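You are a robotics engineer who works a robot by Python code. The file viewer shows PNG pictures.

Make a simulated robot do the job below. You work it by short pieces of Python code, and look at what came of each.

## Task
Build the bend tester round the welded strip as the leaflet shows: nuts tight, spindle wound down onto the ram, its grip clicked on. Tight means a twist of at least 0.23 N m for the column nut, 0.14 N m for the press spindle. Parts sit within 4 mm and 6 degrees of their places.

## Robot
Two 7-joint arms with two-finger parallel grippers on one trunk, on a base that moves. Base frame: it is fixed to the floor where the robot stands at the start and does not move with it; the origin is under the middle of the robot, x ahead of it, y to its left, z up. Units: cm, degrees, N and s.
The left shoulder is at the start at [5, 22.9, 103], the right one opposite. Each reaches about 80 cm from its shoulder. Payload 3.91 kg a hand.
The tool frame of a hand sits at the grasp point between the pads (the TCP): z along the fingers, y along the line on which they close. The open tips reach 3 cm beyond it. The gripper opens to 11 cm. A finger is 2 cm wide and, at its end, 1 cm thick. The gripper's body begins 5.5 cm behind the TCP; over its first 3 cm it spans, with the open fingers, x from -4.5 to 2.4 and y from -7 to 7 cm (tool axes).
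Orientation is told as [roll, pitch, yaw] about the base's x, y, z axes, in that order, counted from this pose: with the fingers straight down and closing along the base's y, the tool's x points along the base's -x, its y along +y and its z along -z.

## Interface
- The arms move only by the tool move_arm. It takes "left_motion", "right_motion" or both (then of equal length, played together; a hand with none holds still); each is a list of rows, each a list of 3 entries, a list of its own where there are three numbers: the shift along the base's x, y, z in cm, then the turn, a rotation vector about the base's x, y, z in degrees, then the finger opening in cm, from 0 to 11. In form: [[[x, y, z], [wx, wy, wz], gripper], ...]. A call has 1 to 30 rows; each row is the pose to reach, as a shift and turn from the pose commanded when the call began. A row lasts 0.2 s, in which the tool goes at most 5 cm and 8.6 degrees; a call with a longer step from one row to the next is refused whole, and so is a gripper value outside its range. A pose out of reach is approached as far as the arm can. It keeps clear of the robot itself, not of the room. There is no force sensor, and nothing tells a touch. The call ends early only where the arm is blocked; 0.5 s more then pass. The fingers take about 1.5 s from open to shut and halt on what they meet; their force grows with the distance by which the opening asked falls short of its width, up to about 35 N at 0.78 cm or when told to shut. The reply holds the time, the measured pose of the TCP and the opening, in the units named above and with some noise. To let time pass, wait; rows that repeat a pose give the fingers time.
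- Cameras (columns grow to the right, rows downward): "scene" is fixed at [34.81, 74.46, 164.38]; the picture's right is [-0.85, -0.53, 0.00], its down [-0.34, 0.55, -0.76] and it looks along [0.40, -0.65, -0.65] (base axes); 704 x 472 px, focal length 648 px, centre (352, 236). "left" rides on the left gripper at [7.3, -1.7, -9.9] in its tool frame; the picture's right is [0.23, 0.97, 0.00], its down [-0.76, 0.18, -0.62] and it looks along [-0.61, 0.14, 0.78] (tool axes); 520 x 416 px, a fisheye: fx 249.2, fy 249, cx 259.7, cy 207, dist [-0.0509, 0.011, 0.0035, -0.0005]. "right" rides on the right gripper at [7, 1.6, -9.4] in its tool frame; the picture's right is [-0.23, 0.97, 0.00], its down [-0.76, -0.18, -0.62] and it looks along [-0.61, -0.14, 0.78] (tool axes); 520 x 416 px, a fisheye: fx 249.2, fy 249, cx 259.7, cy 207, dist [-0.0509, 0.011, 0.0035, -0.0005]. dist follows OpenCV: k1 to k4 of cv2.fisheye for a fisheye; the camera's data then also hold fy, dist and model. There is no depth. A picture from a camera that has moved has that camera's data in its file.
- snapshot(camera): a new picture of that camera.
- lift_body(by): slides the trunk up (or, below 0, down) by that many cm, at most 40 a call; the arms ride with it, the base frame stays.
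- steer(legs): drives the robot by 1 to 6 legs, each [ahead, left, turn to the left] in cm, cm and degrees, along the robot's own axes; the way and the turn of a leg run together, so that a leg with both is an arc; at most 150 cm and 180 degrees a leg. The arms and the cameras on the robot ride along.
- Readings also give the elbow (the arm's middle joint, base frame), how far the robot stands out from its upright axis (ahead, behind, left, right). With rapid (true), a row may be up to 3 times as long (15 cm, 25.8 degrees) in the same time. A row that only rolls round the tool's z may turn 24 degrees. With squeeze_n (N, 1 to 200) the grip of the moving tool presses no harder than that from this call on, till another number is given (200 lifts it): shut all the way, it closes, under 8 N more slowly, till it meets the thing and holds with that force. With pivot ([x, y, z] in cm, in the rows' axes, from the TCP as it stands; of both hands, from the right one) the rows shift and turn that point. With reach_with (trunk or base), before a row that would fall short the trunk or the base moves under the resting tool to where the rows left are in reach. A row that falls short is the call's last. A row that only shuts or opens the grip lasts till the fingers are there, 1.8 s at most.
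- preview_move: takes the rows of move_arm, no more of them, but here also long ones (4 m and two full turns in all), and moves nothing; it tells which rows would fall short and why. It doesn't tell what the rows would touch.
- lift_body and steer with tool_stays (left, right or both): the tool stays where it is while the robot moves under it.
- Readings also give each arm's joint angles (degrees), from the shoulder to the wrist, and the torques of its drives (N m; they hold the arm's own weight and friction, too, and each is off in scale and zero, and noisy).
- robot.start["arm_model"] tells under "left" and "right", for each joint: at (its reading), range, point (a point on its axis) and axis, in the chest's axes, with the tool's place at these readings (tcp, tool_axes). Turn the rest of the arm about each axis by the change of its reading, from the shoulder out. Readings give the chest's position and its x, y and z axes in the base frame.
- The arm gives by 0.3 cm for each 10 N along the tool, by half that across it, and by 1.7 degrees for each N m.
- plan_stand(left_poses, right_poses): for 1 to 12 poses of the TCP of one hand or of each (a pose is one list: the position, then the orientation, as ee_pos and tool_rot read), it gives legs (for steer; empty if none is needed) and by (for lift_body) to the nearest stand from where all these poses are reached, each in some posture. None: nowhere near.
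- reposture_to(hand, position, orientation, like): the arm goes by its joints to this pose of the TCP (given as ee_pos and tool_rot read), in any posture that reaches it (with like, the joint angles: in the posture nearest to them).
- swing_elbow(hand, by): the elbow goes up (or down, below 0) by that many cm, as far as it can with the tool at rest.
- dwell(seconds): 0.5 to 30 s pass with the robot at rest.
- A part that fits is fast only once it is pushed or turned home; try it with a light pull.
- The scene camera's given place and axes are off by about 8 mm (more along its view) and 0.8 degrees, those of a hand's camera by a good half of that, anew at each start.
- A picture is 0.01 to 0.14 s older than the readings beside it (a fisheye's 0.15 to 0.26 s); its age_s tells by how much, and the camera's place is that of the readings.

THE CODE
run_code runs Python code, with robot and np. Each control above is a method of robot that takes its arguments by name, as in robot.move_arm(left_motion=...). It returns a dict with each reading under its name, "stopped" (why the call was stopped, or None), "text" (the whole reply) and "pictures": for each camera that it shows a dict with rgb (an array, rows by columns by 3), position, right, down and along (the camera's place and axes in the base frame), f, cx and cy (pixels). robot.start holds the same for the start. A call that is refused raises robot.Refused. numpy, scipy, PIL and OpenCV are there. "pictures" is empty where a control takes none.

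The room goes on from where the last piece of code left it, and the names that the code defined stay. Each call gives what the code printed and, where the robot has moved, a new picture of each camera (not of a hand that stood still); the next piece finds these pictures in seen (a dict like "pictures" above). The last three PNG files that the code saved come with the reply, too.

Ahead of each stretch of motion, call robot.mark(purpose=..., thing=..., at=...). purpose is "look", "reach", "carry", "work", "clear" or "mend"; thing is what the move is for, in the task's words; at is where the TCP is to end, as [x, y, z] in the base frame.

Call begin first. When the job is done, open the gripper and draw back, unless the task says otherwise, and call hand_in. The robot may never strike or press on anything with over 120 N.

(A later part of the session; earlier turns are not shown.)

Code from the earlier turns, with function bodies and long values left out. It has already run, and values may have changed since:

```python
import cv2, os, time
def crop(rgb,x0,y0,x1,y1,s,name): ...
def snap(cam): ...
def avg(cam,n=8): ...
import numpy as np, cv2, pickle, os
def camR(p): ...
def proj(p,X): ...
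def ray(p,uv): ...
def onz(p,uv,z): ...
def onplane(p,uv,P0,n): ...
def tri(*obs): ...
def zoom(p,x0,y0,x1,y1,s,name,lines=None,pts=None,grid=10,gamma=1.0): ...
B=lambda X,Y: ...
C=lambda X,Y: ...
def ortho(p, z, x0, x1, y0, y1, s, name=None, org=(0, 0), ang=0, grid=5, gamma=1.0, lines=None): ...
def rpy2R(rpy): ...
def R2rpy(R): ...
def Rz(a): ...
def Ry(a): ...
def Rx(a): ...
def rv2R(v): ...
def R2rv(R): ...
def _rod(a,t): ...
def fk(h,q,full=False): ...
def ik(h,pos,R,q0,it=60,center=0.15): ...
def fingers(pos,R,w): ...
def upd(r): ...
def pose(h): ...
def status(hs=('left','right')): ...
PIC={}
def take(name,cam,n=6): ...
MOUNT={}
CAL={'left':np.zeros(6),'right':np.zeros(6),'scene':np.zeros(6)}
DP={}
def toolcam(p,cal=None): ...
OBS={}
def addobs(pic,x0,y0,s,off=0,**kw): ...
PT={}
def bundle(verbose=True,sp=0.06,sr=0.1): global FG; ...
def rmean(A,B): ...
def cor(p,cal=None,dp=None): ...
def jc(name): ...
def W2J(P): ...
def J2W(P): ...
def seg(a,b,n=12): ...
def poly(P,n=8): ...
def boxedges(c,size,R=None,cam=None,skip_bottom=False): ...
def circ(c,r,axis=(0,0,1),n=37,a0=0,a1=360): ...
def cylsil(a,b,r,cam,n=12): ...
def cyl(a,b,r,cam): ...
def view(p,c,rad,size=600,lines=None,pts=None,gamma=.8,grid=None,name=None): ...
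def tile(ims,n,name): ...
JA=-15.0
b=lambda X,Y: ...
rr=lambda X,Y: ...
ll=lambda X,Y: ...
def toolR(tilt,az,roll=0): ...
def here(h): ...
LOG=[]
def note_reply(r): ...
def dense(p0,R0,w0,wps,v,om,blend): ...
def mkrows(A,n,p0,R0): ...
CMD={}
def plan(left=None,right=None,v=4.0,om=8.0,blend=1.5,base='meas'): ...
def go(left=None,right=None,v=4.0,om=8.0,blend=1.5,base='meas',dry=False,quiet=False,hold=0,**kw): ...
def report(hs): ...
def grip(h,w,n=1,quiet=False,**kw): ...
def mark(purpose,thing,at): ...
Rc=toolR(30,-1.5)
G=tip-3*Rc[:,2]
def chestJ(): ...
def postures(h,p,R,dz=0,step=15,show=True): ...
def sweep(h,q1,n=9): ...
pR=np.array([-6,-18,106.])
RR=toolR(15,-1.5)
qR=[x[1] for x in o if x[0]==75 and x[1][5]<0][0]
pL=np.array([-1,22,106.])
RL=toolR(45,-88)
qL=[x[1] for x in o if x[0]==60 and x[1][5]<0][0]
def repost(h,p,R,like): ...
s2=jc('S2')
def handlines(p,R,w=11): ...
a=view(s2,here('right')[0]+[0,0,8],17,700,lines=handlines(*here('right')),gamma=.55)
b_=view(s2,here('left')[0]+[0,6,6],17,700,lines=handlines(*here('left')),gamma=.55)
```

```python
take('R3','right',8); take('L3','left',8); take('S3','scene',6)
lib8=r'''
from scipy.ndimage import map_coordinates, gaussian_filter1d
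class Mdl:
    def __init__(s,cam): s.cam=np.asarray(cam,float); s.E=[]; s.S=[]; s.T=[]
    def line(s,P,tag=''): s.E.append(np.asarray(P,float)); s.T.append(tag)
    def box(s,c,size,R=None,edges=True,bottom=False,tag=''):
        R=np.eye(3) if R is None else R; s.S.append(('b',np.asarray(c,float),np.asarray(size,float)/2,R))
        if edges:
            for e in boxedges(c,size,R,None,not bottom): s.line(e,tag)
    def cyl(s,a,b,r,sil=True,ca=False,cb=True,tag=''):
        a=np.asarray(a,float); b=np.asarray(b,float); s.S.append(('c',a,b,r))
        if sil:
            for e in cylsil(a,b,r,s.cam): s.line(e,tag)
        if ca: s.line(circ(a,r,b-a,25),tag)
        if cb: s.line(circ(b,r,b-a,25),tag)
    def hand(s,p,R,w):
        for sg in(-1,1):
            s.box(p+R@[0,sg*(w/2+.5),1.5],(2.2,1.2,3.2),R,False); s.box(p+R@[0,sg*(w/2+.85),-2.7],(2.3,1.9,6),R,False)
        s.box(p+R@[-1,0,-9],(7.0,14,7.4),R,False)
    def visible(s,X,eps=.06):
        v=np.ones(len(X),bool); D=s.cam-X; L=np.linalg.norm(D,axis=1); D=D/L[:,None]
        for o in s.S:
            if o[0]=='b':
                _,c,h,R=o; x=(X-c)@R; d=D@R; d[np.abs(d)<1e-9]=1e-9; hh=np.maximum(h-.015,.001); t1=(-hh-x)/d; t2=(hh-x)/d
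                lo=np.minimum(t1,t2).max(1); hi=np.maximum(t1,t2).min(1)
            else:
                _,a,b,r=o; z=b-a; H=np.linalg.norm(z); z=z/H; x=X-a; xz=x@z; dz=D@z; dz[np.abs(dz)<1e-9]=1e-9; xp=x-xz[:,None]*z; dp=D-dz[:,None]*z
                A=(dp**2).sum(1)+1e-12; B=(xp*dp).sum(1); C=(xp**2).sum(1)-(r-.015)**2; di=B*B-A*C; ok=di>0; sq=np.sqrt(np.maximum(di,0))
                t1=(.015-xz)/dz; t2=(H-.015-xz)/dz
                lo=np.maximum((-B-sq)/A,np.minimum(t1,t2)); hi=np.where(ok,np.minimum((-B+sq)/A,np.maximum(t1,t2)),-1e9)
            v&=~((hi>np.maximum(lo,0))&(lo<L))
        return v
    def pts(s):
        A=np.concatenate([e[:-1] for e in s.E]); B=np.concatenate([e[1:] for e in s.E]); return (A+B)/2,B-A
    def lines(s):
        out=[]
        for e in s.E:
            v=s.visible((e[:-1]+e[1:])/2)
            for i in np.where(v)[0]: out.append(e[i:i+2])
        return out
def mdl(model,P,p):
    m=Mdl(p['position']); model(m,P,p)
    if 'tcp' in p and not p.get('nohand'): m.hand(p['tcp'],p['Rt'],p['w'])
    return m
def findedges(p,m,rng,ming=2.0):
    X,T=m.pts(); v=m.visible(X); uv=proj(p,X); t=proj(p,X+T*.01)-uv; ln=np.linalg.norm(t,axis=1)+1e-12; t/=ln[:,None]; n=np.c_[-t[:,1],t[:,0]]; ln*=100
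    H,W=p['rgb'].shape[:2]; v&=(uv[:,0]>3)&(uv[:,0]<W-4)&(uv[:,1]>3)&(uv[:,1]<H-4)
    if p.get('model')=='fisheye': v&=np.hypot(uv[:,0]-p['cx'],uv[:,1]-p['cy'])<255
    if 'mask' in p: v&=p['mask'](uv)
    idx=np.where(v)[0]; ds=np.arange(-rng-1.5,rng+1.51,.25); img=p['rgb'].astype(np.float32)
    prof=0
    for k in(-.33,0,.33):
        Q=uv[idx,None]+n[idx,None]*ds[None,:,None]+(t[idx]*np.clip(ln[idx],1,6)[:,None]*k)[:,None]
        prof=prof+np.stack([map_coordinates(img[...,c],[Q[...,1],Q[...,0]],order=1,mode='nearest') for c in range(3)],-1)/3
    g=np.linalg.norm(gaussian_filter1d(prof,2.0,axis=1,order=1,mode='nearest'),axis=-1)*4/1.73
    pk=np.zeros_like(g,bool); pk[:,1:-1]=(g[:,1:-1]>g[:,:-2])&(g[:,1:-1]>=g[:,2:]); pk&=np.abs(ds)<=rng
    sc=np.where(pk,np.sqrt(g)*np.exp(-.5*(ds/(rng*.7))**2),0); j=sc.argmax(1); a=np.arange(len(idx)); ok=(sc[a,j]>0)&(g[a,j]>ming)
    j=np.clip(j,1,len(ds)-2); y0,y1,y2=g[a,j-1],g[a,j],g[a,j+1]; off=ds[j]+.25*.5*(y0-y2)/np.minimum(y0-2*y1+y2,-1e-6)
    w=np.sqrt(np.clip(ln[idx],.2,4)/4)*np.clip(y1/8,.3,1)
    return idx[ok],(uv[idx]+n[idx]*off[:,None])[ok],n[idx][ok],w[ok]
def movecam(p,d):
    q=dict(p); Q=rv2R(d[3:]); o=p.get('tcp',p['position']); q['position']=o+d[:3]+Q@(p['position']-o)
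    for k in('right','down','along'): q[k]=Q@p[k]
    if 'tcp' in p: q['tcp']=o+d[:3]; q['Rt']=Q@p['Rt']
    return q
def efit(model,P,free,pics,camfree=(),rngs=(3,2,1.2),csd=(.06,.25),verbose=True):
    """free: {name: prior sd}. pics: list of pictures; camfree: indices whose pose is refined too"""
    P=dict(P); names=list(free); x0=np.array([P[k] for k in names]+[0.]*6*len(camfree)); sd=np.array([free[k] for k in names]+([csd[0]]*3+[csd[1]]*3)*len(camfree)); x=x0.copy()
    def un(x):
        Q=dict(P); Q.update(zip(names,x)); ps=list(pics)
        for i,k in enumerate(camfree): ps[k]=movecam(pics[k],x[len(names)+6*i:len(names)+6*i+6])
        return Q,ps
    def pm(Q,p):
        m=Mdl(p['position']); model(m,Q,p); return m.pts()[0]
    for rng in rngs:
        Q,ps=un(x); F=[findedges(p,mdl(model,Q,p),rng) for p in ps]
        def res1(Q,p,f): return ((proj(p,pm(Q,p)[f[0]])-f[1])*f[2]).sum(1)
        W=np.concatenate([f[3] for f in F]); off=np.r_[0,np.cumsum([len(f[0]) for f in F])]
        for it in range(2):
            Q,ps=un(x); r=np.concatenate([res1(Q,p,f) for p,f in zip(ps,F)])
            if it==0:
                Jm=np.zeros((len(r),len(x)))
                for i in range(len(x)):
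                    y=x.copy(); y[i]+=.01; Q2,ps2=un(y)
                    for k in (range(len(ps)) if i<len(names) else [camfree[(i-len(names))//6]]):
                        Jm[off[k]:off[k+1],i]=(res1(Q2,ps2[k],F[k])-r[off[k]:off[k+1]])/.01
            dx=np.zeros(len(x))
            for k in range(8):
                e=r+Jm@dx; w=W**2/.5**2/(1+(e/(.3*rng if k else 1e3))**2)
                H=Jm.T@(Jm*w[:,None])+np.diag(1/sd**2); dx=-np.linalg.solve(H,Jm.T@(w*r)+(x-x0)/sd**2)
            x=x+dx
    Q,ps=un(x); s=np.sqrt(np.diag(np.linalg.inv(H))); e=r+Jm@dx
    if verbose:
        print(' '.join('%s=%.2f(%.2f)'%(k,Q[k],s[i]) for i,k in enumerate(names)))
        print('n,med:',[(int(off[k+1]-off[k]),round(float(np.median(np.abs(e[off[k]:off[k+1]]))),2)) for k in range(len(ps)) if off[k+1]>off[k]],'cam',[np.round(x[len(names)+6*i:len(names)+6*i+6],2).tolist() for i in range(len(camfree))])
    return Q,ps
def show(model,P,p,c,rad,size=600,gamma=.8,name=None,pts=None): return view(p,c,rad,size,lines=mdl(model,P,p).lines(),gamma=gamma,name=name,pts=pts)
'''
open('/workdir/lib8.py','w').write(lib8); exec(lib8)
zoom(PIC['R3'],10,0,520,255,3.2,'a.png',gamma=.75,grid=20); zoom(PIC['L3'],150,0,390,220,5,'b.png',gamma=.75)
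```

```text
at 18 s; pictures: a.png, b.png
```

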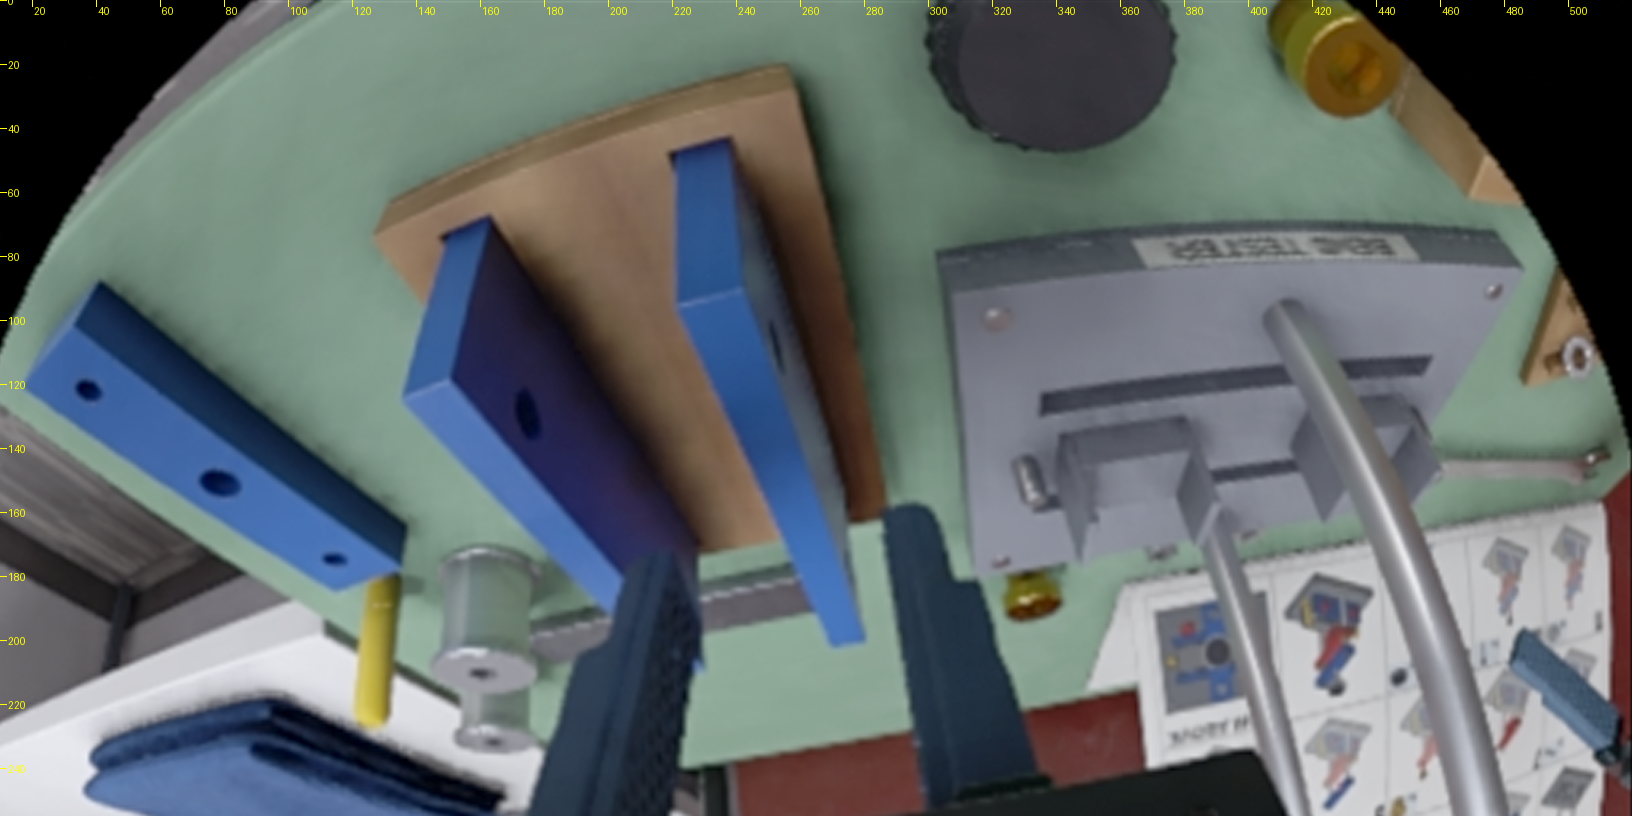

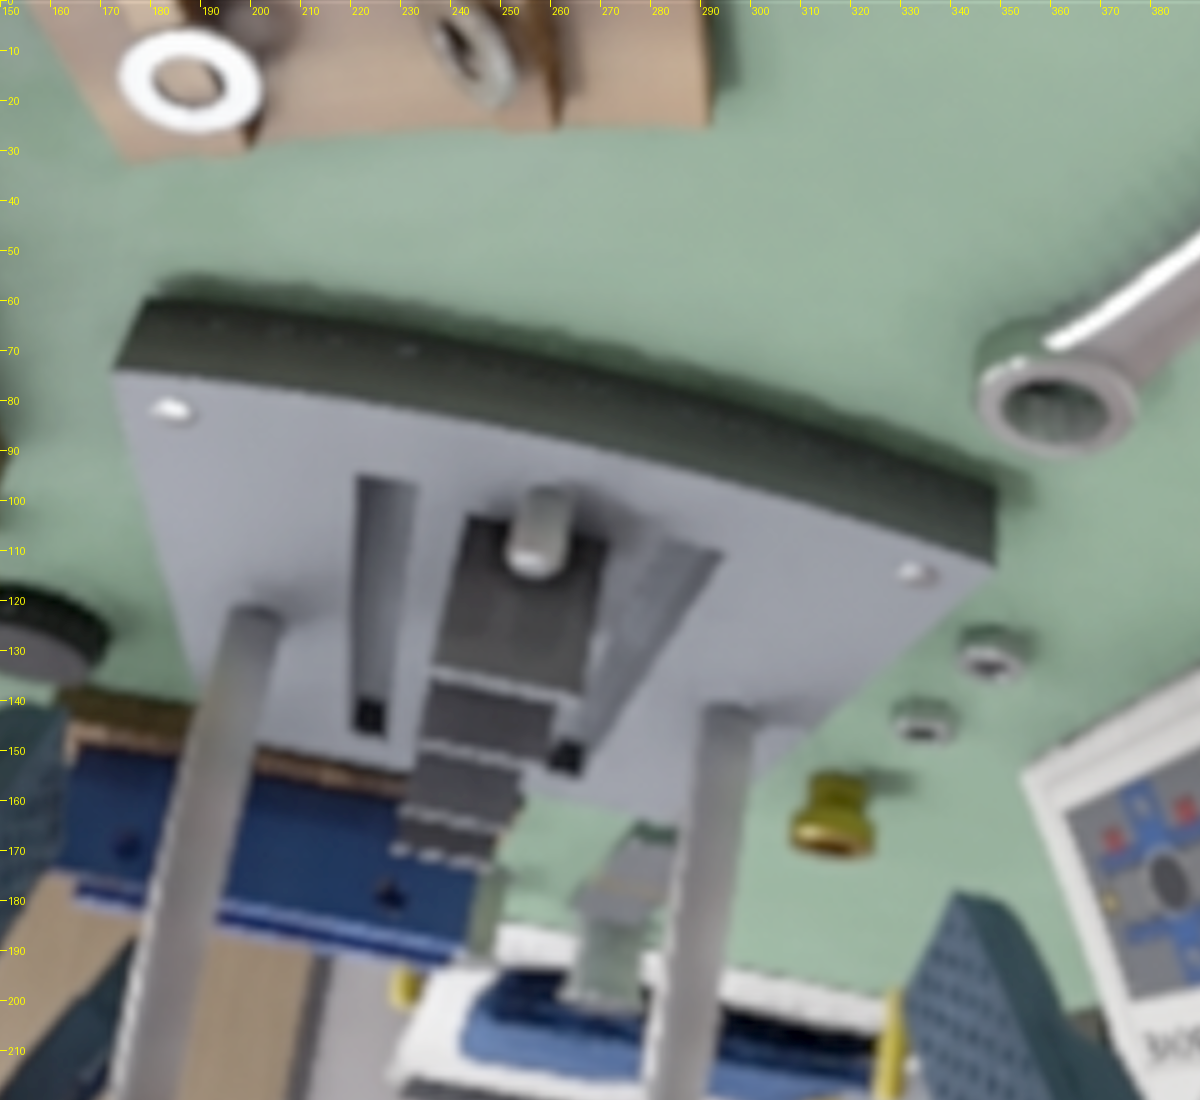

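```python
addobs('R3',10,0,3.2,h1=(88,390),h2=(219,483),h3=(334,559),sNR=(997,318),sNL=(1493,291),sFR=(1000,562),rA=(483,673),rB=(491,741),bB=(1033,603),wN=(1577,357),
 c1FR=(832,647),c1FL=(866,640),c2NR=(404,399),c2NL=(451,377),nRN=(1041,394),nRF=(1040,417),nLN=(1433,355),nLF=(1425,374),bNR=(951,292),bNL=(1523,268))
addobs('R2',90,0,4,c1FR=(746,464),c1FL=(781,459),c2NR=(422,57),c2NL=(470,37),bNR=(840,113),bNL=(1375,113),nRN=(934,232),nRF=(938,262),nLN=(1320,215),fRN=(949,378),fRF=(953,405),fLF=(1304,374))
addobs('L3',150,0,5,sNL=(171,408),sFL=(915,573),nL=(990,665),nR=(921,731),bB=(831,841),wN=(189,80),bNL=(113,369),bFL=(996,566),nLN=(357,474),nLF=(417,484),nRN=(353,734),nRF=(385,739),fLF=(724,553),fRF=(580,776),fRN=(546,771))
addobs('L2',110,0,5,bNL=(513,123),bFL=(1112,276),nLN=(671,211),nLF=(711,218),nRN=(613,478),nRF=(643,483),fLF=(921,272),fRN=(767,514),fRF=(797,519))
bundle(sp=.05,sr=.2)
for n in PT: print(n,W2J(PT[n]),end='; ')
r2,r3,l2,l3,s0=[jc(k) for k in('R2','R3','L2','L3','S0')]
print()
print('wall',tri((l3,(150+432/5,669/5)),(l2,(110+721/5,326/5))),tri((l3,(150+583/5,697/5)),(l2,(110+828/5,350/5))))
print('stud',tri((l3,(150+536/5,556/5)),(l2,(110+794/5,260/5))),tri((r3,(10+1037/3.2,500/3.2)),(r2,(90+941/4,340/4))))
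for X,Y in [(995,325),(998,400),(1114,315),(1114,388),(1255,308),(1249,378)]: print(onz(r2,(90+X/4,Y/4),84.3))
```

```text
left [ 0.48 -0.12  0.03 -0.15  0.09 -0.09] +- [0.04 0.05 0.08 0.13 0.13 0.11]
right [ 0.21 -0.33 -1.5  -0.36  0.47 -0.32] +- [0.05 0.05 0.08 0.15 0.14 0.12]
scene [-0.57  0.03  0.99 -0.44 -0.41  0.05] +- [0.26 0.27 0.26 0.14 0.13 0.12]
fg [0.96 0.02 2.98] finger rms 0.29676146473170056
L0 rms 0.30 [ 0.02 -0.   -0.01  0.19 -0.08 -0.05] []
L1 rms 0.25 [-0.03 -0.01  0.05 -0.02  0.01  0.05] []
L2 rms 0.21 [ 0.01 -0.02 -0.03  0.03 -0.02 -0.15] []
L3 rms 0.20 [-0.01  0.01 -0.   -0.    0.1  -0.  ] []
R0 rms 0.32 [ 0.03  0.01 -0.02  0.05  0.   -0.23] []
R1 rms 0.24 [-0.01  0.01  0.01 -0.06  0.22 -0.04] []
R2 rms 0.24 [ 0.05  0.03  0.09 -0.14 -0.37  0.68] []
R3 rms 2.75 [-0.07 -0.02 -0.07  0.12 -0.06 -0.02] [('wN', [7.4, -15.6])]
S0 rms 0.28 None []
tNR [-20.76 -40.58  79.63]; tFR [ 37.91 -40.38  79.65]; tNL [-21.13  40.59  80.4 ]; h1 [-16.77 -33.71  81.73]; h2 [-10.59 -33.45  81.74]; h3 [ -4.43 -33.16  81.75]; sNR [-7.4  -9.12 81.93]; sNL [-7.45  9.46 81.97]; sFR [ 7.12 -9.08 81.98]; sFL [ 7.06  9.43 81.93]; rA [  2.28 -30.22  84.57]; rB [ 10.55 -35.15  84.55]; cap [-14.8   -6.92  81.18]; bF [-15.43  -0.08  82.4 ]; bB [12.04 -7.44 82.17]; sp [-16.06  18.3   90.84]; p1 [-15.91   6.44  89.95]; p2 [-15.91  12.37  89.93]; ramN [-16.22  28.66  87.27]; ramF [-3.89 28.68 87.21]; nR [11.8  -0.41 80.66]; wF [-2.99 19.07 81.61]; wN [-6.53 17.89 81.66]; lR [15.92 -1.49 80.  ]; lL [15.12 40.22 80.95]; nL [11.31  4.6  80.72]; c1FR [  1.54 -15.93  86.65]; c1FL [  1.66 -14.78  86.58]; c2NR [-14.29 -21.24  86.48]; c2NL [-14.46 -19.94  86.64]; nRN [-3.7  -7.79 81.92]; nRF [-2.56 -7.78 81.93]; nLN [-3.82  8.13 81.98]; nLF [-2.64  8.25 82.02]; bNR [ -8.58 -10.29  81.85]; bNL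 [-8.51 10.62 81.89]; fRN [ 2.46 -7.84 81.9 ]; fRF [ 3.62 -7.76 81.88]; fLF [ 3.5   8.23 82.03]; bFL [ 8.34 10.55 81.85]; 
wall (array([-1.57,  7.61, 85.62]), [0.4, 0.3]) (array([ 1.34,  7.64, 85.56]), [0.1, 0.1])
stud (array([-0.14,  8.63, 83.33]), [0.2, 0.1]) (array([-0.19, -8.32, 83.56]), [0.8, 0.6])
[-0.91 -6.63 84.3 ]
[ 2.17 -6.68 84.3 ]
[-0.87 -2.17 84.3 ]
[ 2.22 -2.11 84.3 ]
[-0.88  3.78 84.3 ]
[ 2.23  3.83 84.3 ]
at 18 s; pictures: none, as the robot has not moved
```

```python
OBS['wF']['R3']=OBS['wN'].pop('R3'); bundle(False,sp=.05,sr=.2)
lib9=r'''
def jigm(m,P,p=None):
    R=Rz(P['ja']); o=np.array([P['jx'],P['jy'],P['jz']]); T=lambda X:np.asarray(X,float)@R.T+o
    m.box(T((0,0,-P['bh']/2)),(P['bw'],P['bl'],P['bh']),R)
    for s in(-1,1):
        a,b,l=s*P['sx']-P['sw']/2,s*P['sx']+P['sw']/2,P['sl']/2
        if P.get('slot%d'%s,1): m.line(T(poly([(a,-l,0),(b,-l,0)],3))); m.line(T(poly([(a,l,0),(b,l,0)],3))); m.line(T(seg((a,-l,0),(a,l,0),20))); m.line(T(seg((b,-l,0),(b,l,0),20)))
        m.cyl(T((s*P['cx'],0,0)),T((s*P['cx'],0,P['ch'])),P['cr'],cb=False); m.cyl(T((s*P['cx'],0,P['ch'])),T((s*P['cx'],0,P['ct'])),P['cr2'],cb=False)
        for k in(-1,1): m.box(T((0,s*P['ry']+k*P['wy'],P['wh']/2)),(P['wx'],P['wt'],P['wh']),R)
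        m.box(T((0,s*P['ry'],P['fh']/2)),(P['wx'],2*P['wy']-P['wt'],P['fh']),R)
        m.cyl(T((0,s*P['ty'],0)),T((0,s*P['ty'],P['th'])),P['tr'],cb=False)
def cheekm(m,P,c,R):
    """c: middle of the top face; R columns: length, thickness, up"""
    m.box(c-R[:,2]*P['kh']/2,(P['kl'],P['kt'],P['kh']),R)
def fingm(m,P,p):
    if 'tcp' not in p: return
    T=lambda X:np.asarray(X,float)@p['Rt'].T+p['tcp']; f=P['fw']
    for s in(-1,1):
        y=s*(p['w']/2+P['fy'])
        m.line(T(seg((f,y,-2.5),(f,y,P['fz']-.1),10))); m.line(T(seg((-f,y,-1.),(-f,y,P['fz']-.1),10))); m.line(T(seg((-f+.1,y,P['fz']),(f-.1,y,P['fz']),6))); m.line(T(seg((f,y+s*.05,P['fz']),(f,y+s*.5,P['fz']),4)))
def hand2(s,p,R,w):
    for sg in(-1,1):
        s.box(p+R@[0,sg*(w/2+.54),1.45],(1.8,1.0,2.9),R,False); s.box(p+R@[0,sg*(w/2+.9),-2.7],(1.8,1.7,6),R,False)
    s.box(p+R@[-1,0,-9],(7.0,14,7.4),R,False)
Mdl.hand=hand2
def gfit(models,P,free,rngs=(2,1.2),sp=.05,sr=.2,calfree=True,anchor=None):
    """joint edge fit. models: {picture name: model}. Refines CAL and DP too."""
    P=dict(P); names=list(free); pics=list(models); hp=[k for k in pics if PIC[k]['cam']!='scene']; n=len(names)
    x=np.r_[[P[k] for k in names],CAL['left'],CAL['right'],CAL['scene'],np.concatenate([DP.get(k,np.zeros(6)) for k in hp])]
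    x0=x.copy(); x0[n:]=0; sd=np.r_[[free[k] for k in names],[.4,.4,.8,.4,.4,.4]*2,[.6,.6,1.2,.6,.6,.6],[sp,sp,sp,sr,sr,sr]*len(hp)]
    if not calfree: x0[n:n+18]=x[n:n+18]; sd[n:n+18]=1e-3
    def setx(x):
        Q=dict(P); Q.update(zip(names,x))
        for i,h in enumerate(('left','right','scene')): CAL[h]=x[n+6*i:n+6*i+6].copy()
        for i,k in enumerate(hp): DP[k]=x[n+18+6*i:n+24+6*i].copy()
        return Q
    def res1(Q,k,f):
        p=jc(k); m=Mdl(p['position']); models[k](m,Q,p); return ((proj(p,m.pts()[0][f[0]])-f[1])*f[2]).sum(1)
    for rng in rngs:
        Q=setx(x); F=[findedges(jc(k),mdl(models[k],Q,jc(k)),rng) for k in pics]; W=np.concatenate([f[3] for f in F]); off=np.r_[0,np.cumsum([len(f[0]) for f in F])]
        r=np.concatenate([res1(Q,k,f) for k,f in zip(pics,F)]); Jm=np.zeros((len(r),len(x)))
        for i in range(len(x)):
            y=x.copy(); y[i]+=.01; Q2=setx(y)
            for j,k in enumerate(pics):
                if i>=n+18 and hp[(i-n-18)//6]!=k: continue
                if n<=i<n+18 and (not calfree or PIC[k]['cam']!=('left','right','scene')[(i-n)//6]): continue
                Jm[off[j]:off[j+1],i]=(res1(Q2,k,F[j])-r[off[j]:off[j+1]])/.01
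        dx=np.zeros(len(x))
        for k in range(8):
            e=r+Jm@dx; w=W**2/.6**2/(1+(e/(.3*rng if k else 1e3))**2); H=Jm.T@(Jm*w[:,None])+np.diag(1/sd**2); dx=-np.linalg.solve(H,Jm.T@(w*r)+(x-x0)/sd**2)
        x=x+dx
    Q=setx(x); s=np.sqrt(np.diag(np.linalg.inv(H))); e=r+Jm@dx
    print(' '.join('%s=%.2f(%.2f)'%(k,Q[k],s[i]) for i,k in enumerate(names)))
    for i,h in enumerate(('left','right','scene')): print(h,CAL[h],'+-',s[n+6*i:n+6*i+6])
    for j,k in enumerate(pics): print(k,off[j+1]-off[j],'%.2f'%np.median(np.abs(e[off[j]:off[j+1]])),DP.get(k))
    return Q
'''
open('/workdir/lib9.py','w').write(lib9); exec(lib9)
P=dict(ja=0,jx=-.12,jy=.17,jz=81.9,bh=1.6,bw=17,bl=21,sx=3.1,sw=1.16,sl=16.1,cx=6.2,ch=16,cr=.7,ct=19,cr2=.4,ry=5,wy=2.3,wt=.3,wh=3.7,wx=2.9,fh=.9,ty=8.5,th=1.7,tr=.4,
 kh=6,kl=16,kt=1.15,k1x=-6.35,k1y=-15.1,k1a=-1.7,k2x=-6.4,k2y=-20.9,k2a=-1.7,kz=86.6,fw=.96,fy=0,fz=3,hx=-10.6,hy=-33.45,ha=2.5,hz=81.75,hl=16.4,hw=4,hh=1.6,hd=6.18,hr=.45,hR=.65)
def headm(m,P,c,R):
    m.box(c-R[:,2]*P['hh']/2,(P['hl'],P['hw'],P['hh']),R)
    for k,r in((-1,P['hr']),(0,P['hR']),(1,P['hr'])): m.line(circ(c+R[:,0]*k*P['hd'],r,R[:,2],17))
def m0(m,P,p):
    jigm(m,P); fingm(m,P,p)
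    cheekm(m,P,np.array([P['k1x'],P['k1y'],P['kz']]),Rz(P['k1a'])); cheekm(m,P,np.array([P['k2x'],P['k2y'],P['kz']]),Rz(P['k2a']))
    m.box((-6.4,-18,80.9),(18,10,1.2),Rz(-1.7),False)
    headm(m,P,np.array([P['hx'],P['hy'],P['hz']]),Rz(P['ha']))
free={k:.3 for k in P if k not in('kh','ct','ch','fw','fy','fz')}; free.update(ja=1,k1a=2,k2a=2,ha=2,fw=.05,fy=.03,fz=.04)
t0=time.time(); P=gfit({k:m0 for k in('S0','R1','L1','R2','L2','R3','L3')},P,free,rngs=(2.5,2,1.2)); print(time.time()-t0)
tile([show(m0,P,jc('R2'),(0,0,83),13,700),show(m0,P,jc('L3'),(0,0,83),12,700),show(m0,P,jc('R3'),(-3,-12,84),15,700),show(m0,P,jc('S0'),(0,-5,86),18,700)],2,'a.png')
```

```text
ja=0.05(0.08) jx=-0.08(0.03) jy=0.14(0.03) jz=81.85(0.04) bh=1.60(0.30) bw=16.93(0.03) bl=20.90(0.03) sx=3.10(0.01) sw=1.22(0.01) sl=15.97(0.05) cx=6.17(0.01) cr=0.78(0.01) cr2=0.48(0.01) ry=4.99(0.01) wy=2.37(0.01) wt=0.00(0.02) wh=3.63(0.02) wx=2.92(0.01) fh=1.47(0.02) ty=8.46(0.03) th=1.70(0.30) tr=0.48(0.02) kl=15.85(0.04) kt=1.18(0.01) k1x=-6.38(0.04) k1y=-15.21(0.03) k1a=-1.42(0.11) k2x=-6.50(0.05) k2y=-20.81(0.04) k2a=-1.42(0.12) kz=86.58(0.05) hx=-10.67(0.06) hy=-33.43(0.06) ha=2.55(0.16) hz=81.80(0.06) hl=16.26(0.04) hw=3.96(0.03) hh=1.60(0.30) hd=6.17(0.03) hr=0.48(0.02) hR=0.80(0.02) fw=0.96(0.01) fy=0.02(0.01) fz=2.99(0.04)
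left [ 0.48 -0.08  0.04 -0.    0.14 -0.15] +- [0.03 0.04 0.04 0.11 0.12 0.07]
right [ 0.29 -0.34 -1.5  -0.33  0.26 -0.44] +- [0.03 0.04 0.05 0.11 0.1  0.08]
scene [-0.91  0.17  0.97 -0.37 -0.24 -0.02] +- [0.2  0.27 0.18 0.13 0.1  0.07]
S0 854 0.19 None
R1 878 0.26 [-0.01 -0.   -0.03  0.07  0.16 -0.11]
L1 839 0.21 [-0.   -0.    0.02 -0.14  0.02 -0.  ]
R2 802 0.14 [ 0.04  0.04  0.09 -0.1  -0.4   0.63]
L2 819 0.22 [ 0.01 -0.03 -0.   -0.01 -0.01 -0.04]
R3 717 0.20 [-0.05 -0.01 -0.06  0.11  0.11 -0.16]
L3 576 0.28 [ 0.02  0.   -0.02  0.1   0.06  0.03]
14.239089727401733
view origin 293 -6 scale 4.118
view origin 152 45 scale 3.646
view origin 140 -7 scale 2.201
view origin 277 139 scale 3.535
at 18 s; pictures: a.png
```

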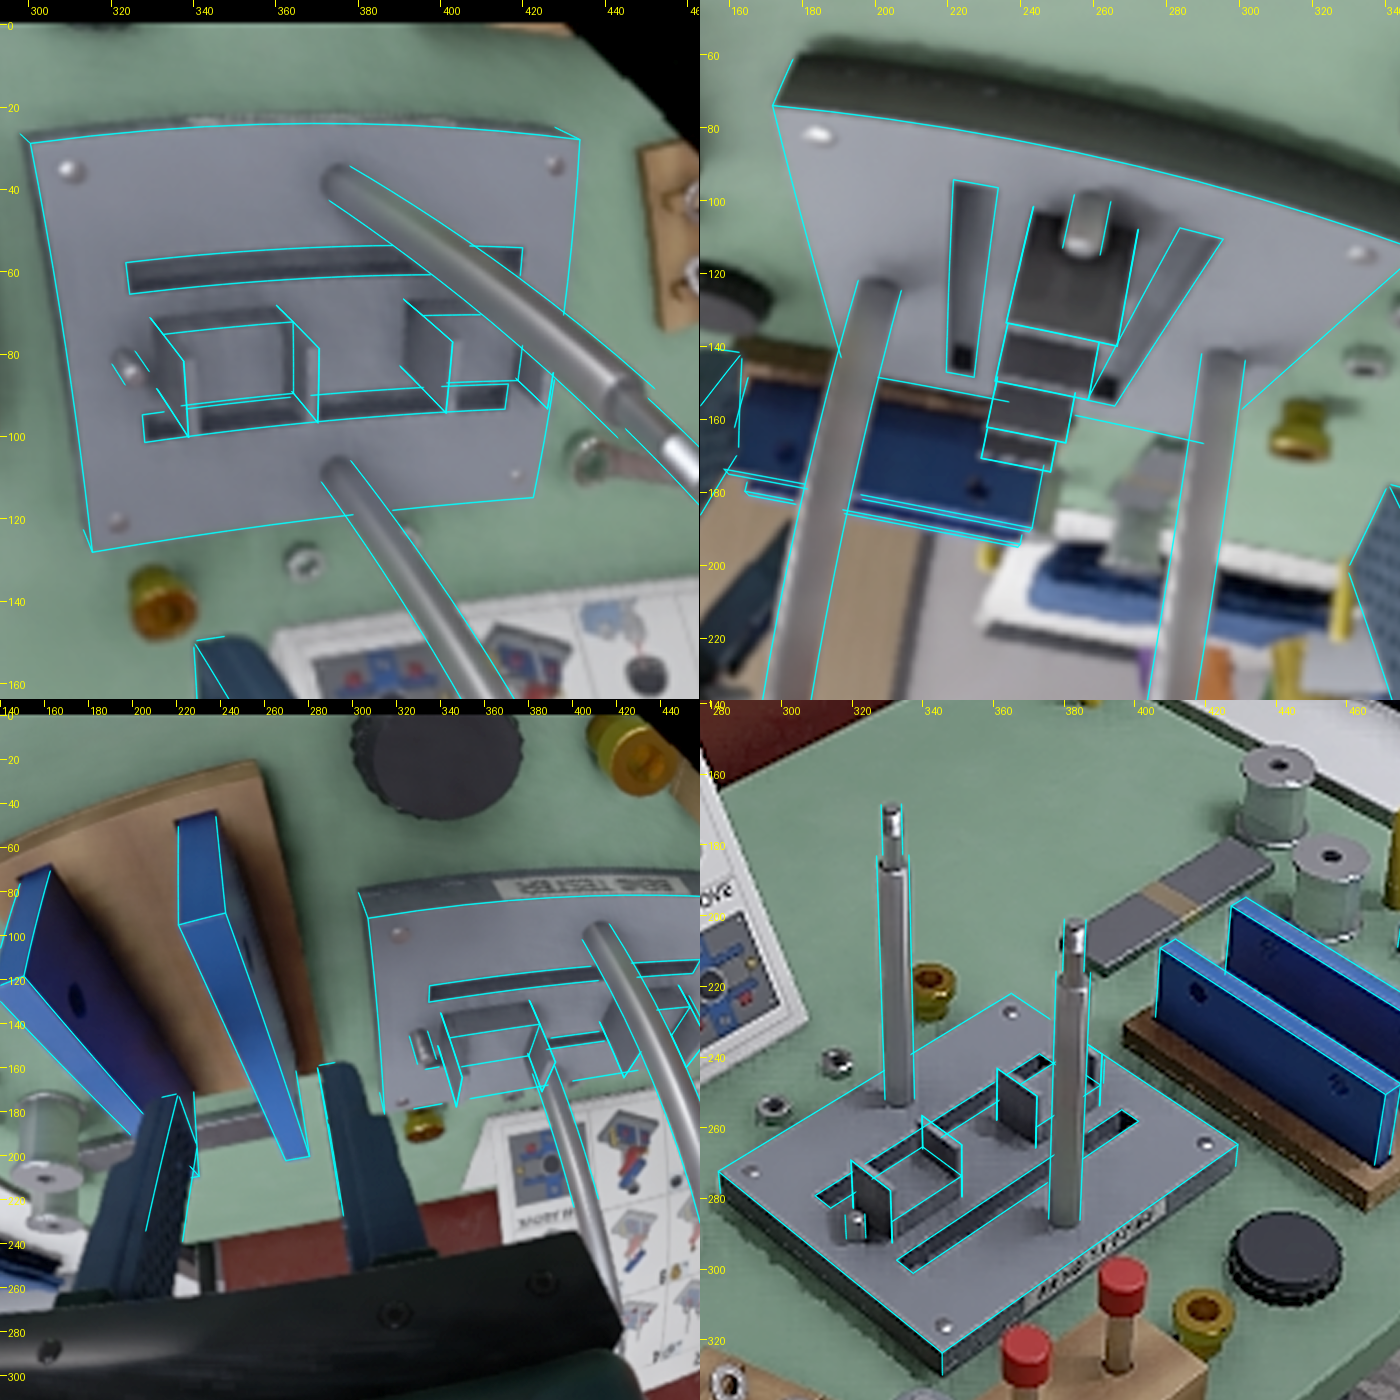

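```python
JO=J2W([P['jx'],P['jy'],0]); 
for a,b_ in(('k1x','k1y'),('k2x','k2y'),('hx','hy')): P[a]-=P['jx']; P[b_]-=P['jy']
P['jx']=P['jy']=0.; P['wt']=.35; P['ja']=0.
CMD.clear()
Rk=Rz(P['k1a']); ck=np.array([P['k1x'],P['k1y'],P['kz']])
Rc=toolR(30,P['k1a']); G=ck+Rk@[-4.1,0,-2.2]-3*Rc[:,2]; print(G)
mark('reach','first blue cheek',G)
go(right=[(G+[0,0,2],Rc,3.4),(G,Rc,3.0,1.5)],v=2)
grip('right',0)
take('R4','right',4)
```

```text
[-11.89 -15.21  86.97]
right at [-11.56 -15.17  86.72] off cmd [ 0.33  0.04 -0.25] rot [-0.18 -0.1   0.22] w 2.96 q [58.7, 42.8, -93.3, 132.8, 26.4, -89.7, 93.3] tq [8.89, 1.68, 4.82, 2.76, -0.56, 0.02, 0.09] t 20.1
right at [-11.57 -15.15  86.72] off cmd [ 0.33  0.06 -0.25] rot [-0.09 -0.1   0.27] w 1.19 q [58.7, 42.8, -93.3, 132.8, 26.4, -89.7, 93.3] tq [9.06, 2.31, 4.86, 2.74, -0.51, 0.02, 0.08] t 20.6
at 21 s; pictures: scene, right
```

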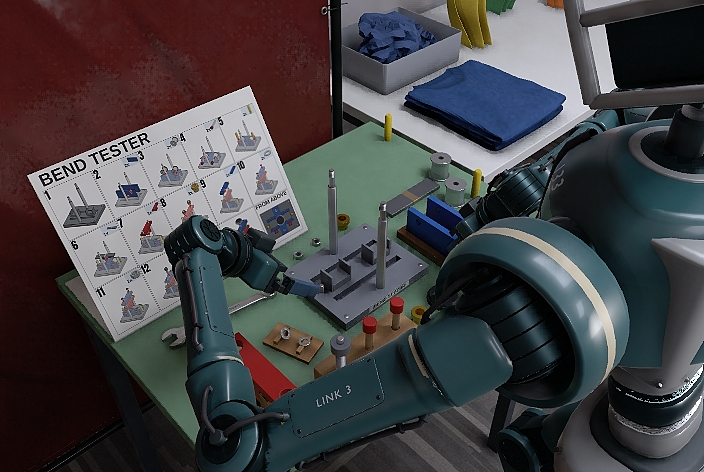

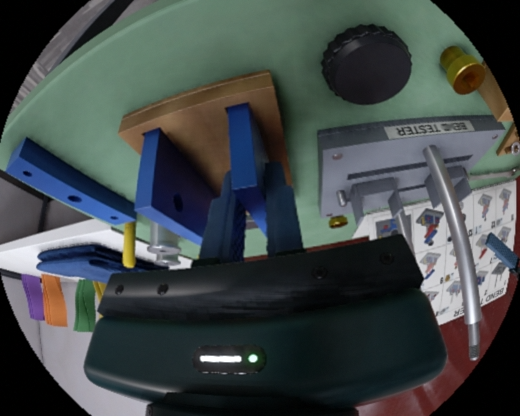

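```python
Q,(r4,)=efit(m0,P,{},[jc('R4')],camfree=[0],csd=(.1,.4))
print(r4['tcp'],jc('R4')['tcp'])
# cheek pose in the tool frame
hk=r4['Rt'].T@(ck-r4['tcp']); HR=r4['Rt'].T@Rk; print(hk,R2rv(HR@(Rc.T@Rk).T))
def toolfor(c,R,hp,HR):
    Rt=R@HR.T; return np.asarray(c,float)-Rt@hp,Rt
p0,R0_=here('right')
A=toolfor((3.1,-16,94.5),Rz(90),hk,HR); Bp=toolfor((3.1,-5,92),Rz(90),hk,HR); Cp=toolfor((3.1,0,89.0),Rz(90),hk,HR)
wr=[(p0+[0,0,3],R0_,0,2),(p0+[1,-1,7.5],R0_,0),(A[0],A[1],0),(Bp[0],Bp[1],0),(Cp[0],Cp[1],0,2)]
print(A[0],Cp[0])
r=go(right=wr,dry=True)
```

```text
n,med: [(537, 0.26)] cam [[-0.07, -0.1, -0.0, 0.05, 0.2, -0.16]]
[-11.79 -15.26  86.73] [-11.72 -15.17  86.73]
[-4.68  0.04  2.88] [-0.05 -0.06  0.16]
[  3.15 -21.49  94.66] [ 3.15 -5.49 89.16]
22 rows: every row is in reach
at 21 s; pictures: scene
```

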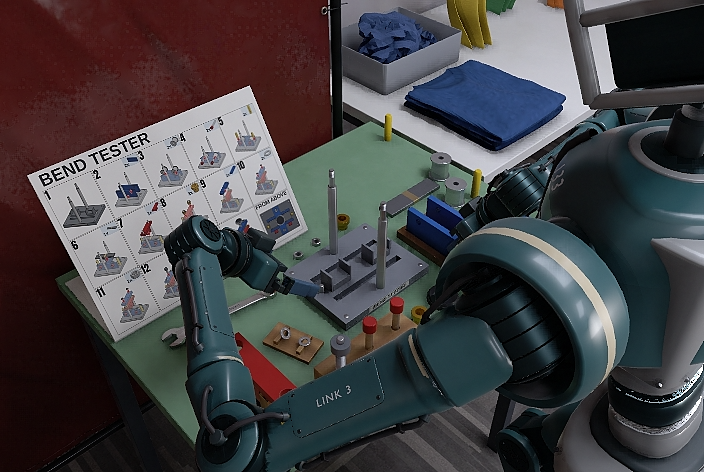

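```python
def poses_of(L,h):
    m,Rm=MOUNT[h]; p=np.array(L[h+'_ee_pos']); R=rpy2R(L[h+'_tool_rot']); c=L['cams'].get(h)
    A=np.array(L['chest axes']).T; pf,Rf=fk(h,L[h+'_joint angles']); pf=np.array(L['chest position'])+A@pf; Rf=A@Rf
    print(L['clock'],'ee',W2J(p),'cam',None if c is None else W2J(c[1]-c[2]@Rm.T@m),'fk',W2J(pf),'rot cam-ee',None if c is None else R2rv(c[2]@Rm.T@R.T),'fk-ee',R2rv(Rf@R.T),'chest',L['chest position'])
for L in LOG[1:]: poses_of(L,'right')
p=PIC['R4']; print(W2J(p['position']-camR(p)@MOUNT['right'][1].T@MOUNT['right'][0]))
mark('carry','first blue cheek',Cp[0]-[0,0,2.3])
go(right=wr,base='cmd')
for L in LOG[-1:]: poses_of(L,'right')
take('R5','right'); take('L5','left'); take('S5','scene')
p=PIC['R5']; print(W2J(p['position']-camR(p)@MOUNT['right'][1].T@MOUNT['right'][0]))
```

```text
16.4 ee [ -5.95 -18.07 105.87] cam None fk [ -5.88 -18.1  105.97] rot cam-ee None fk-ee [-0.03 -0.07  0.03] chest [33.89, 11.22, 118.05]
18.3 ee [-10.68 -15.26  91.88] cam None fk [-10.54 -15.2   91.96] rot cam-ee None fk-ee [-0.02 -0.03  0.03] chest [33.95, 11.27, 118.03]
20.1 ee [-11.56 -15.17  86.72] cam None fk [-11.69 -15.18  86.8 ] rot cam-ee None fk-ee [0.05 0.01 0.03] chest [33.95, 11.26, 118.03]
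20.6 ee [-11.57 -15.15  86.72] cam None fk [-11.69 -15.18  86.8 ] rot cam-ee None fk-ee [-0.03  0.03 -0.02] chest [33.95, 11.26, 118.03]
[-11.87 -15.18  86.76]
right at [ 3.23 -5.61 88.98] off cmd [ 0.09 -0.11 -0.18] rot [-0.04 -0.4  -0.11] w 1.19 q [72.9, 28.0, -87.5, 81.9, 95.0, -58.6, -42.0] tq [16.25, 1.04, 8.07, 1.68, 0.54, 0.72, 0.12] t 25.5
25.5 ee [ 3.23 -5.61 88.98] cam None fk [ 3.3  -5.54 89.1 ] rot cam-ee None fk-ee [-0.08  0.06  0.01] chest [33.95, 11.25, 118.27]
[ 3.17 -5.63 89.  ]
at 26 s; pictures: scene, right
```

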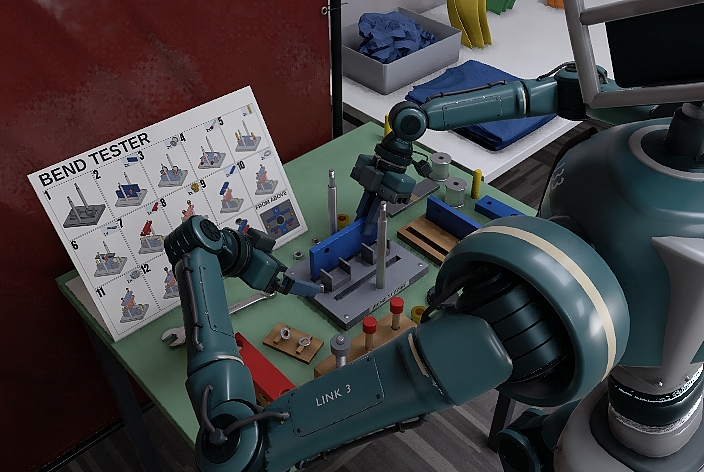

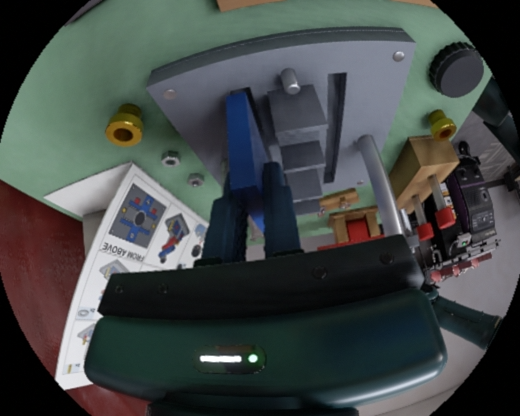

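```python
def getpose(P,k): return np.array([P[k+'x'],P[k+'y'],P[k+'z']]),rv2R([P[k+'a'],P[k+'b'],P[k+'c']])
def setpose(P,k,c,rv=(0,0,0)): P.update({k+'x':c[0],k+'y':c[1],k+'z':c[2],k+'a':rv[0],k+'b':rv[1],k+'c':rv[2]})
def pfree(k,s=.3,a=1.5): return {k+'x':s,k+'y':s,k+'z':s,k+'a':a,k+'b':a,k+'c':a}
def m1(m,P,p):
    jigm(m,P); c,R=getpose(P,'o'); R=R@Rz(90); m.box(c-R[:,2]*P['kh']/2,(P['kl'],P['kt'],P['kh']),R,bottom=True)
    if p['cam']!='right': m.hand(*HANDR)
r5=jc('R5'); HANDR=(r5['tcp'],r5['Rt'],1.2)
setpose(P,'o',r5['tcp']+r5['Rt']@hk,R2rv(r5['Rt']@HR@Rz(-90))); print(getpose(P,'o')[0])
Q,ps=efit(m1,P,{**pfree('o'),'kh':.4,'kt':.03,'kl':.1},[r5,jc('L5'),jc('S5')],camfree=[0,1],csd=(.1,.4))
print(ps[0]['tcp'])
tile([show(m1,Q,ps[0],(3,-5,84),8,700,.65),show(m1,Q,ps[1],(3,5,85),6,700,.65),show(m1,Q,ps[2],(3,0,85),10,700,.65),view(ps[0],(3,-5,84),8,700,gamma=.6)],2,'a.png')
```

```text
[ 3.16 -0.12 88.83]
ox=3.25(0.02) oy=-0.23(0.02) oz=88.86(0.02) oa=-0.91(0.14) ob=-0.84(0.17) oc=-0.19(0.08) kh=6.29(0.03) kt=1.18(0.01) kl=15.75(0.06)
n,med: [(375, 0.3), (443, 0.22), (602, 0.33)] cam [[-0.0, -0.15, 0.13, -0.41, -0.46, -0.19], [0.01, 0.03, -0.07, 0.07, 0.07, 0.01]]
[ 3.2  -5.77 89.12]
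view origin 133 18 scale 2.893
view origin 219 89 scale 6.034
view origin 290 193 scale 6.364
view origin 133 18 scale 2.893
at 26 s; pictures: a.png
```

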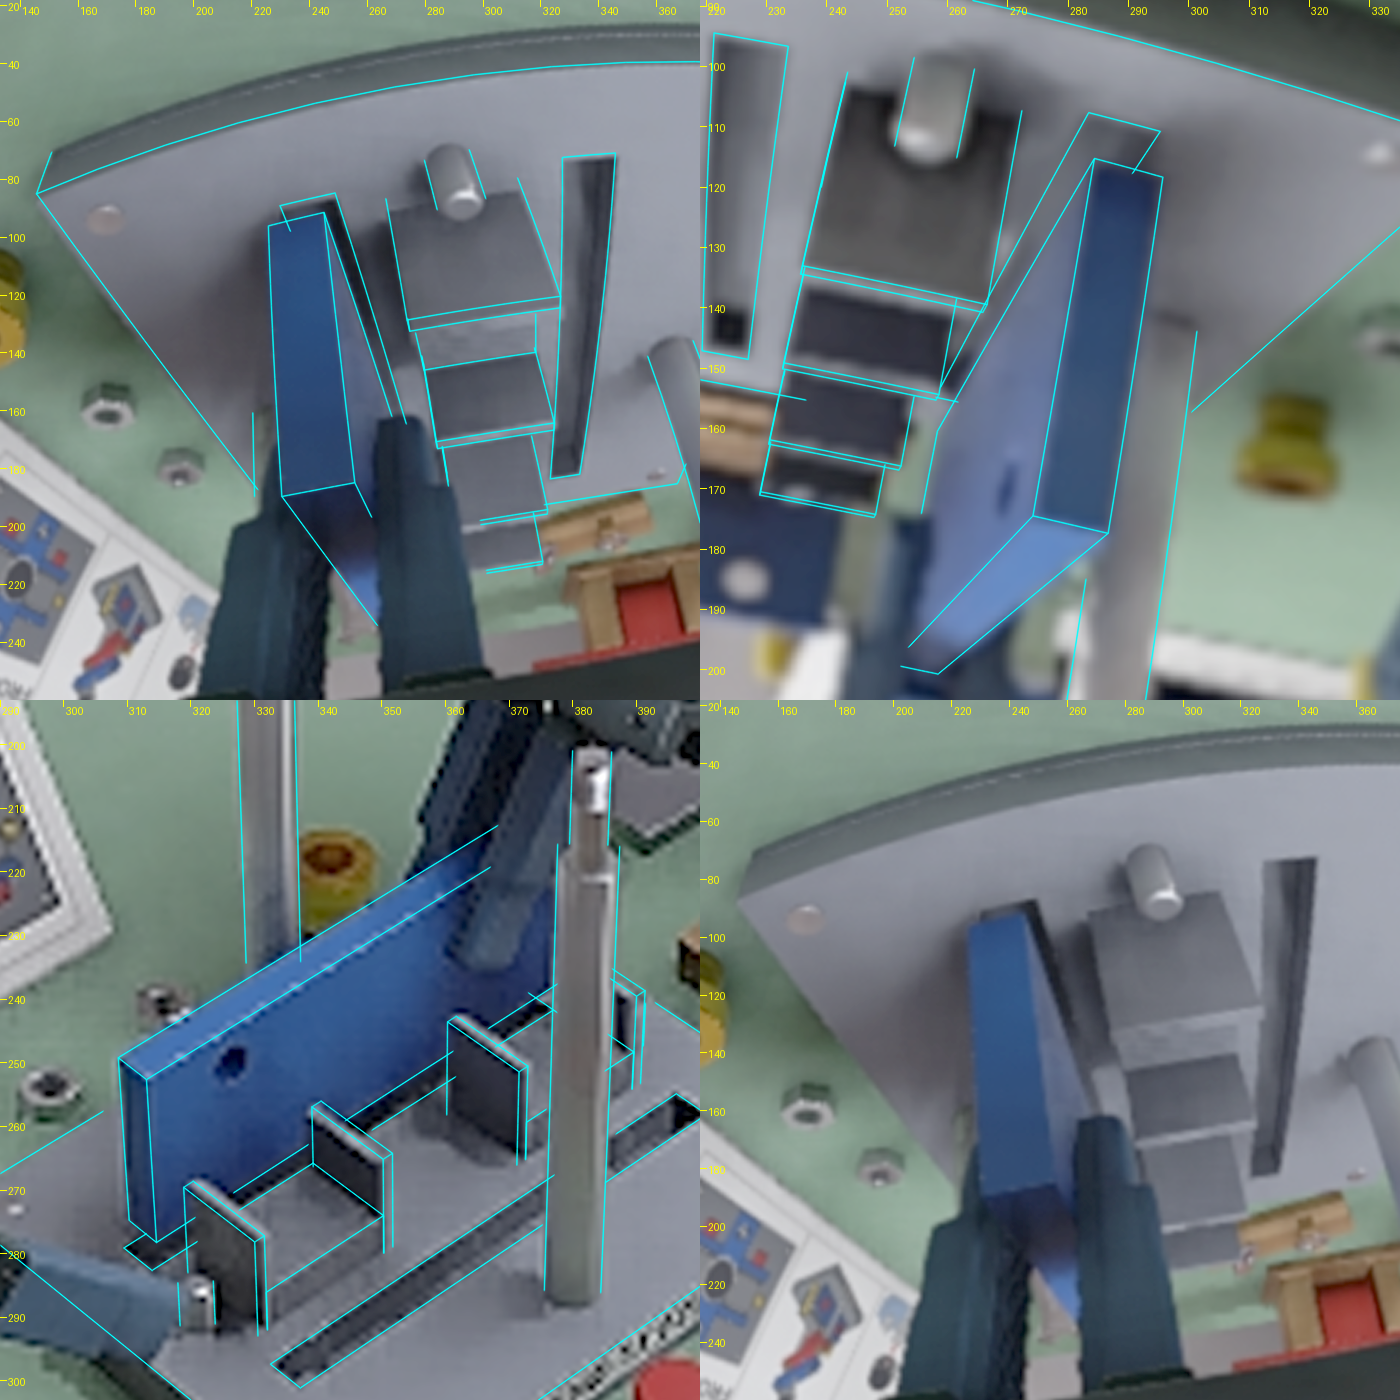

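```python
P.update(Q)
def m1f(m,P,p): m1(m,P,p); fingm(m,P,p) if p['cam']=='left' else None
DP['R5']=np.r_[Rz(JA)@[0,-.15,.13],Rz(JA)@[-.41,-.46,-.19]]
free={k:.1 for k in 'bw bl sx sw sl cx cr cr2 ry wy wh wx fh ty tr kl kt kh jx jy jz k1x k1y k2x k2y kz hx hy hz hl hw hd hr hR'.split()}; free.update(ja=.5,k1a=1,k2a=1,ha=1,fw=.05,fy=.03,fz=.04,wt=.03); free.update(pfree('o'))
P=gfit({**{k:m0 for k in('S0','R1','L1','R2','L2','R3','L3','R4')},'R5':m1f,'L5':m1f,'S5':m1f},P,free,rngs=(1.5,1.0),sp=.07,sr=.3)
c,R=getpose(P,'o'); print('bottom ends',c+R@[0,-P['kl']/2,-P['kh']],c+R@[0,P['kl']/2,-P['kh']])
```

```text
bw=16.94(0.03) bl=20.89(0.03) sx=3.10(0.01) sw=1.24(0.01) sl=15.96(0.03) cx=6.18(0.01) cr=0.79(0.01) cr2=0.48(0.01) ry=5.08(0.01) wy=2.30(0.01) wh=3.51(0.01) wx=2.92(0.01) fh=1.46(0.01) ty=8.46(0.02) tr=0.48(0.01) kl=15.84(0.03) kt=1.18(0.01) kh=6.25(0.04) jx=-0.03(0.03) jy=0.04(0.03) jz=81.90(0.03) k1x=-6.33(0.03) k1y=-15.31(0.03) k2x=-6.44(0.04) k2y=-20.91(0.03) kz=86.62(0.04) hx=-10.60(0.05) hy=-33.54(0.05) hz=81.84(0.04) hl=16.27(0.04) hw=3.96(0.02) hd=6.17(0.03) hr=0.49(0.02) hR=0.80(0.02) ja=0.06(0.08) k1a=-1.44(0.10) k2a=-1.41(0.12) ha=2.57(0.15) fw=0.96(0.01) fy=0.05(0.01) fz=2.99(0.04) wt=0.29(0.02) ox=3.24(0.03) oy=-0.27(0.04) oz=88.85(0.04) oa=-0.51(0.16) ob=-0.53(0.20) oc=-0.21(0.12)
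left [ 0.48 -0.1  -0.04 -0.09  0.17 -0.15] +- [0.04 0.04 0.04 0.12 0.13 0.06]
right [ 0.32 -0.33 -1.58 -0.29  0.15 -0.42] +- [0.03 0.04 0.04 0.12 0.11 0.08]
scene [-0.87  0.08  0.89 -0.41 -0.27 -0.03] +- [0.18 0.25 0.16 0.12 0.09 0.07]
S0 851 0.20 None
R1 876 0.30 [-0.    0.   -0.05  0.13  0.08 -0.04]
L1 830 0.26 [-0.01  0.01  0.04 -0.12  0.09  0.02]
R2 756 0.17 [ 0.07  0.06  0.07 -0.14 -0.51  0.73]
L2 763 0.21 [-0.   -0.05  0.01  0.04  0.   -0.1 ]
R3 681 0.21 [-0.    0.   -0.05  0.1   0.05 -0.05]
L3 555 0.25 [ 0.    0.02 -0.02 -0.06  0.14 -0.  ]
R4 581 0.23 [-0.03 -0.07 -0.    0.08  0.12 -0.06]
R5 410 0.21 [-0.   -0.09 -0.   -0.06 -0.05 -0.07]
L5 518 0.21 [-0.    0.03 -0.06  0.    0.11 -0.04]
S5 618 0.28 None
bottom ends [ 3.27 -8.25 82.67] [ 3.33  7.59 82.53]
at 26 s; pictures: none, as the robot has not moved
```

```python
lib10=r'''
def delta(h,src,dst,rv=(0,0,0)):
    """commanded pose that takes the point src (riding with the tool) to dst and turns by rv about it"""
    p,R=CMD[h]; Q=rv2R(rv); return np.asarray(dst,float)+Q@(p-np.asarray(src,float)),Q@R
def shift(h,d,v=1.0,w=None,**kw):
    p,R=CMD[h]; return go(**{h:[(p+np.asarray(d,float),R,w)]},v=v,base='cmd',**kw)
def shots(n,cams=('right','left','scene'),k=5):
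    for c in cams: take(c[0].upper()+str(n),c,k)
    return [jc(c[0].upper()+str(n)) for c in cams]
'''
open('/workdir/lib10.py','w').write(lib10); exec(lib10)
c,R=getpose(P,'o'); foot=c+R@[0,0,-P['kh']]
T=delta('right',foot,(3.07,.04,82.15),(.5,.5,.27))
go(right=[(T[0],T[1],0)],v=.4,base='cmd')
ps=shots(6); HANDR=(ps[0]['tcp'],ps[0]['Rt'],1.2)
setpose(P,'o',(3.07,.04,82.15+P['kh']),(0,0,0))
Q,ps=efit(m1,P,pfree('o'),ps,camfree=[0,1],csd=(.1,.4))
c,R=getpose(Q,'o'); print('bottom ends',c+R@[0,-P['kl']/2,-P['kh']],c+R@[0,P['kl']/2,-P['kh']])
tile([view(ps[0],(3,-8,82),2.5,500,gamma=.6),view(ps[1],(3,8,82),2.5,500,gamma=.6),view(ps[2],(3,7,82),3,500,gamma=.6)],3,'a.png')
```

```text
right at [ 3.22 -5.29 88.63] off cmd [ 0.22 -0.11 -0.03] rot [-0.34 -0.12  0.07] w 1.19 q [72.3, 27.4, -87.2, 80.9, 95.8, -58.8, -43.1] tq [15.97, 0.12, 7.82, 1.44, 0.58, 0.64, 0.13] t 26.5
ox=3.11(0.01) oy=-0.07(0.02) oz=88.55(0.01) oa=-0.10(0.12) ob=-0.14(0.16) oc=0.15(0.08)
n,med: [(386, 0.25), (475, 0.22), (611, 0.3)] cam [[0.01, -0.21, 0.07, 0.19, -0.45, -0.12], [-0.01, 0.02, -0.06, -0.2, 0.11, -0.04]]
bottom ends [ 3.14 -8.   82.31] [ 3.1   7.84 82.28]
view origin 196 49 scale 6.098
view origin 263 85 scale 10.000
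view origin 299 261 scale 14.706
at 27 s; pictures: scene, right, a.png
```

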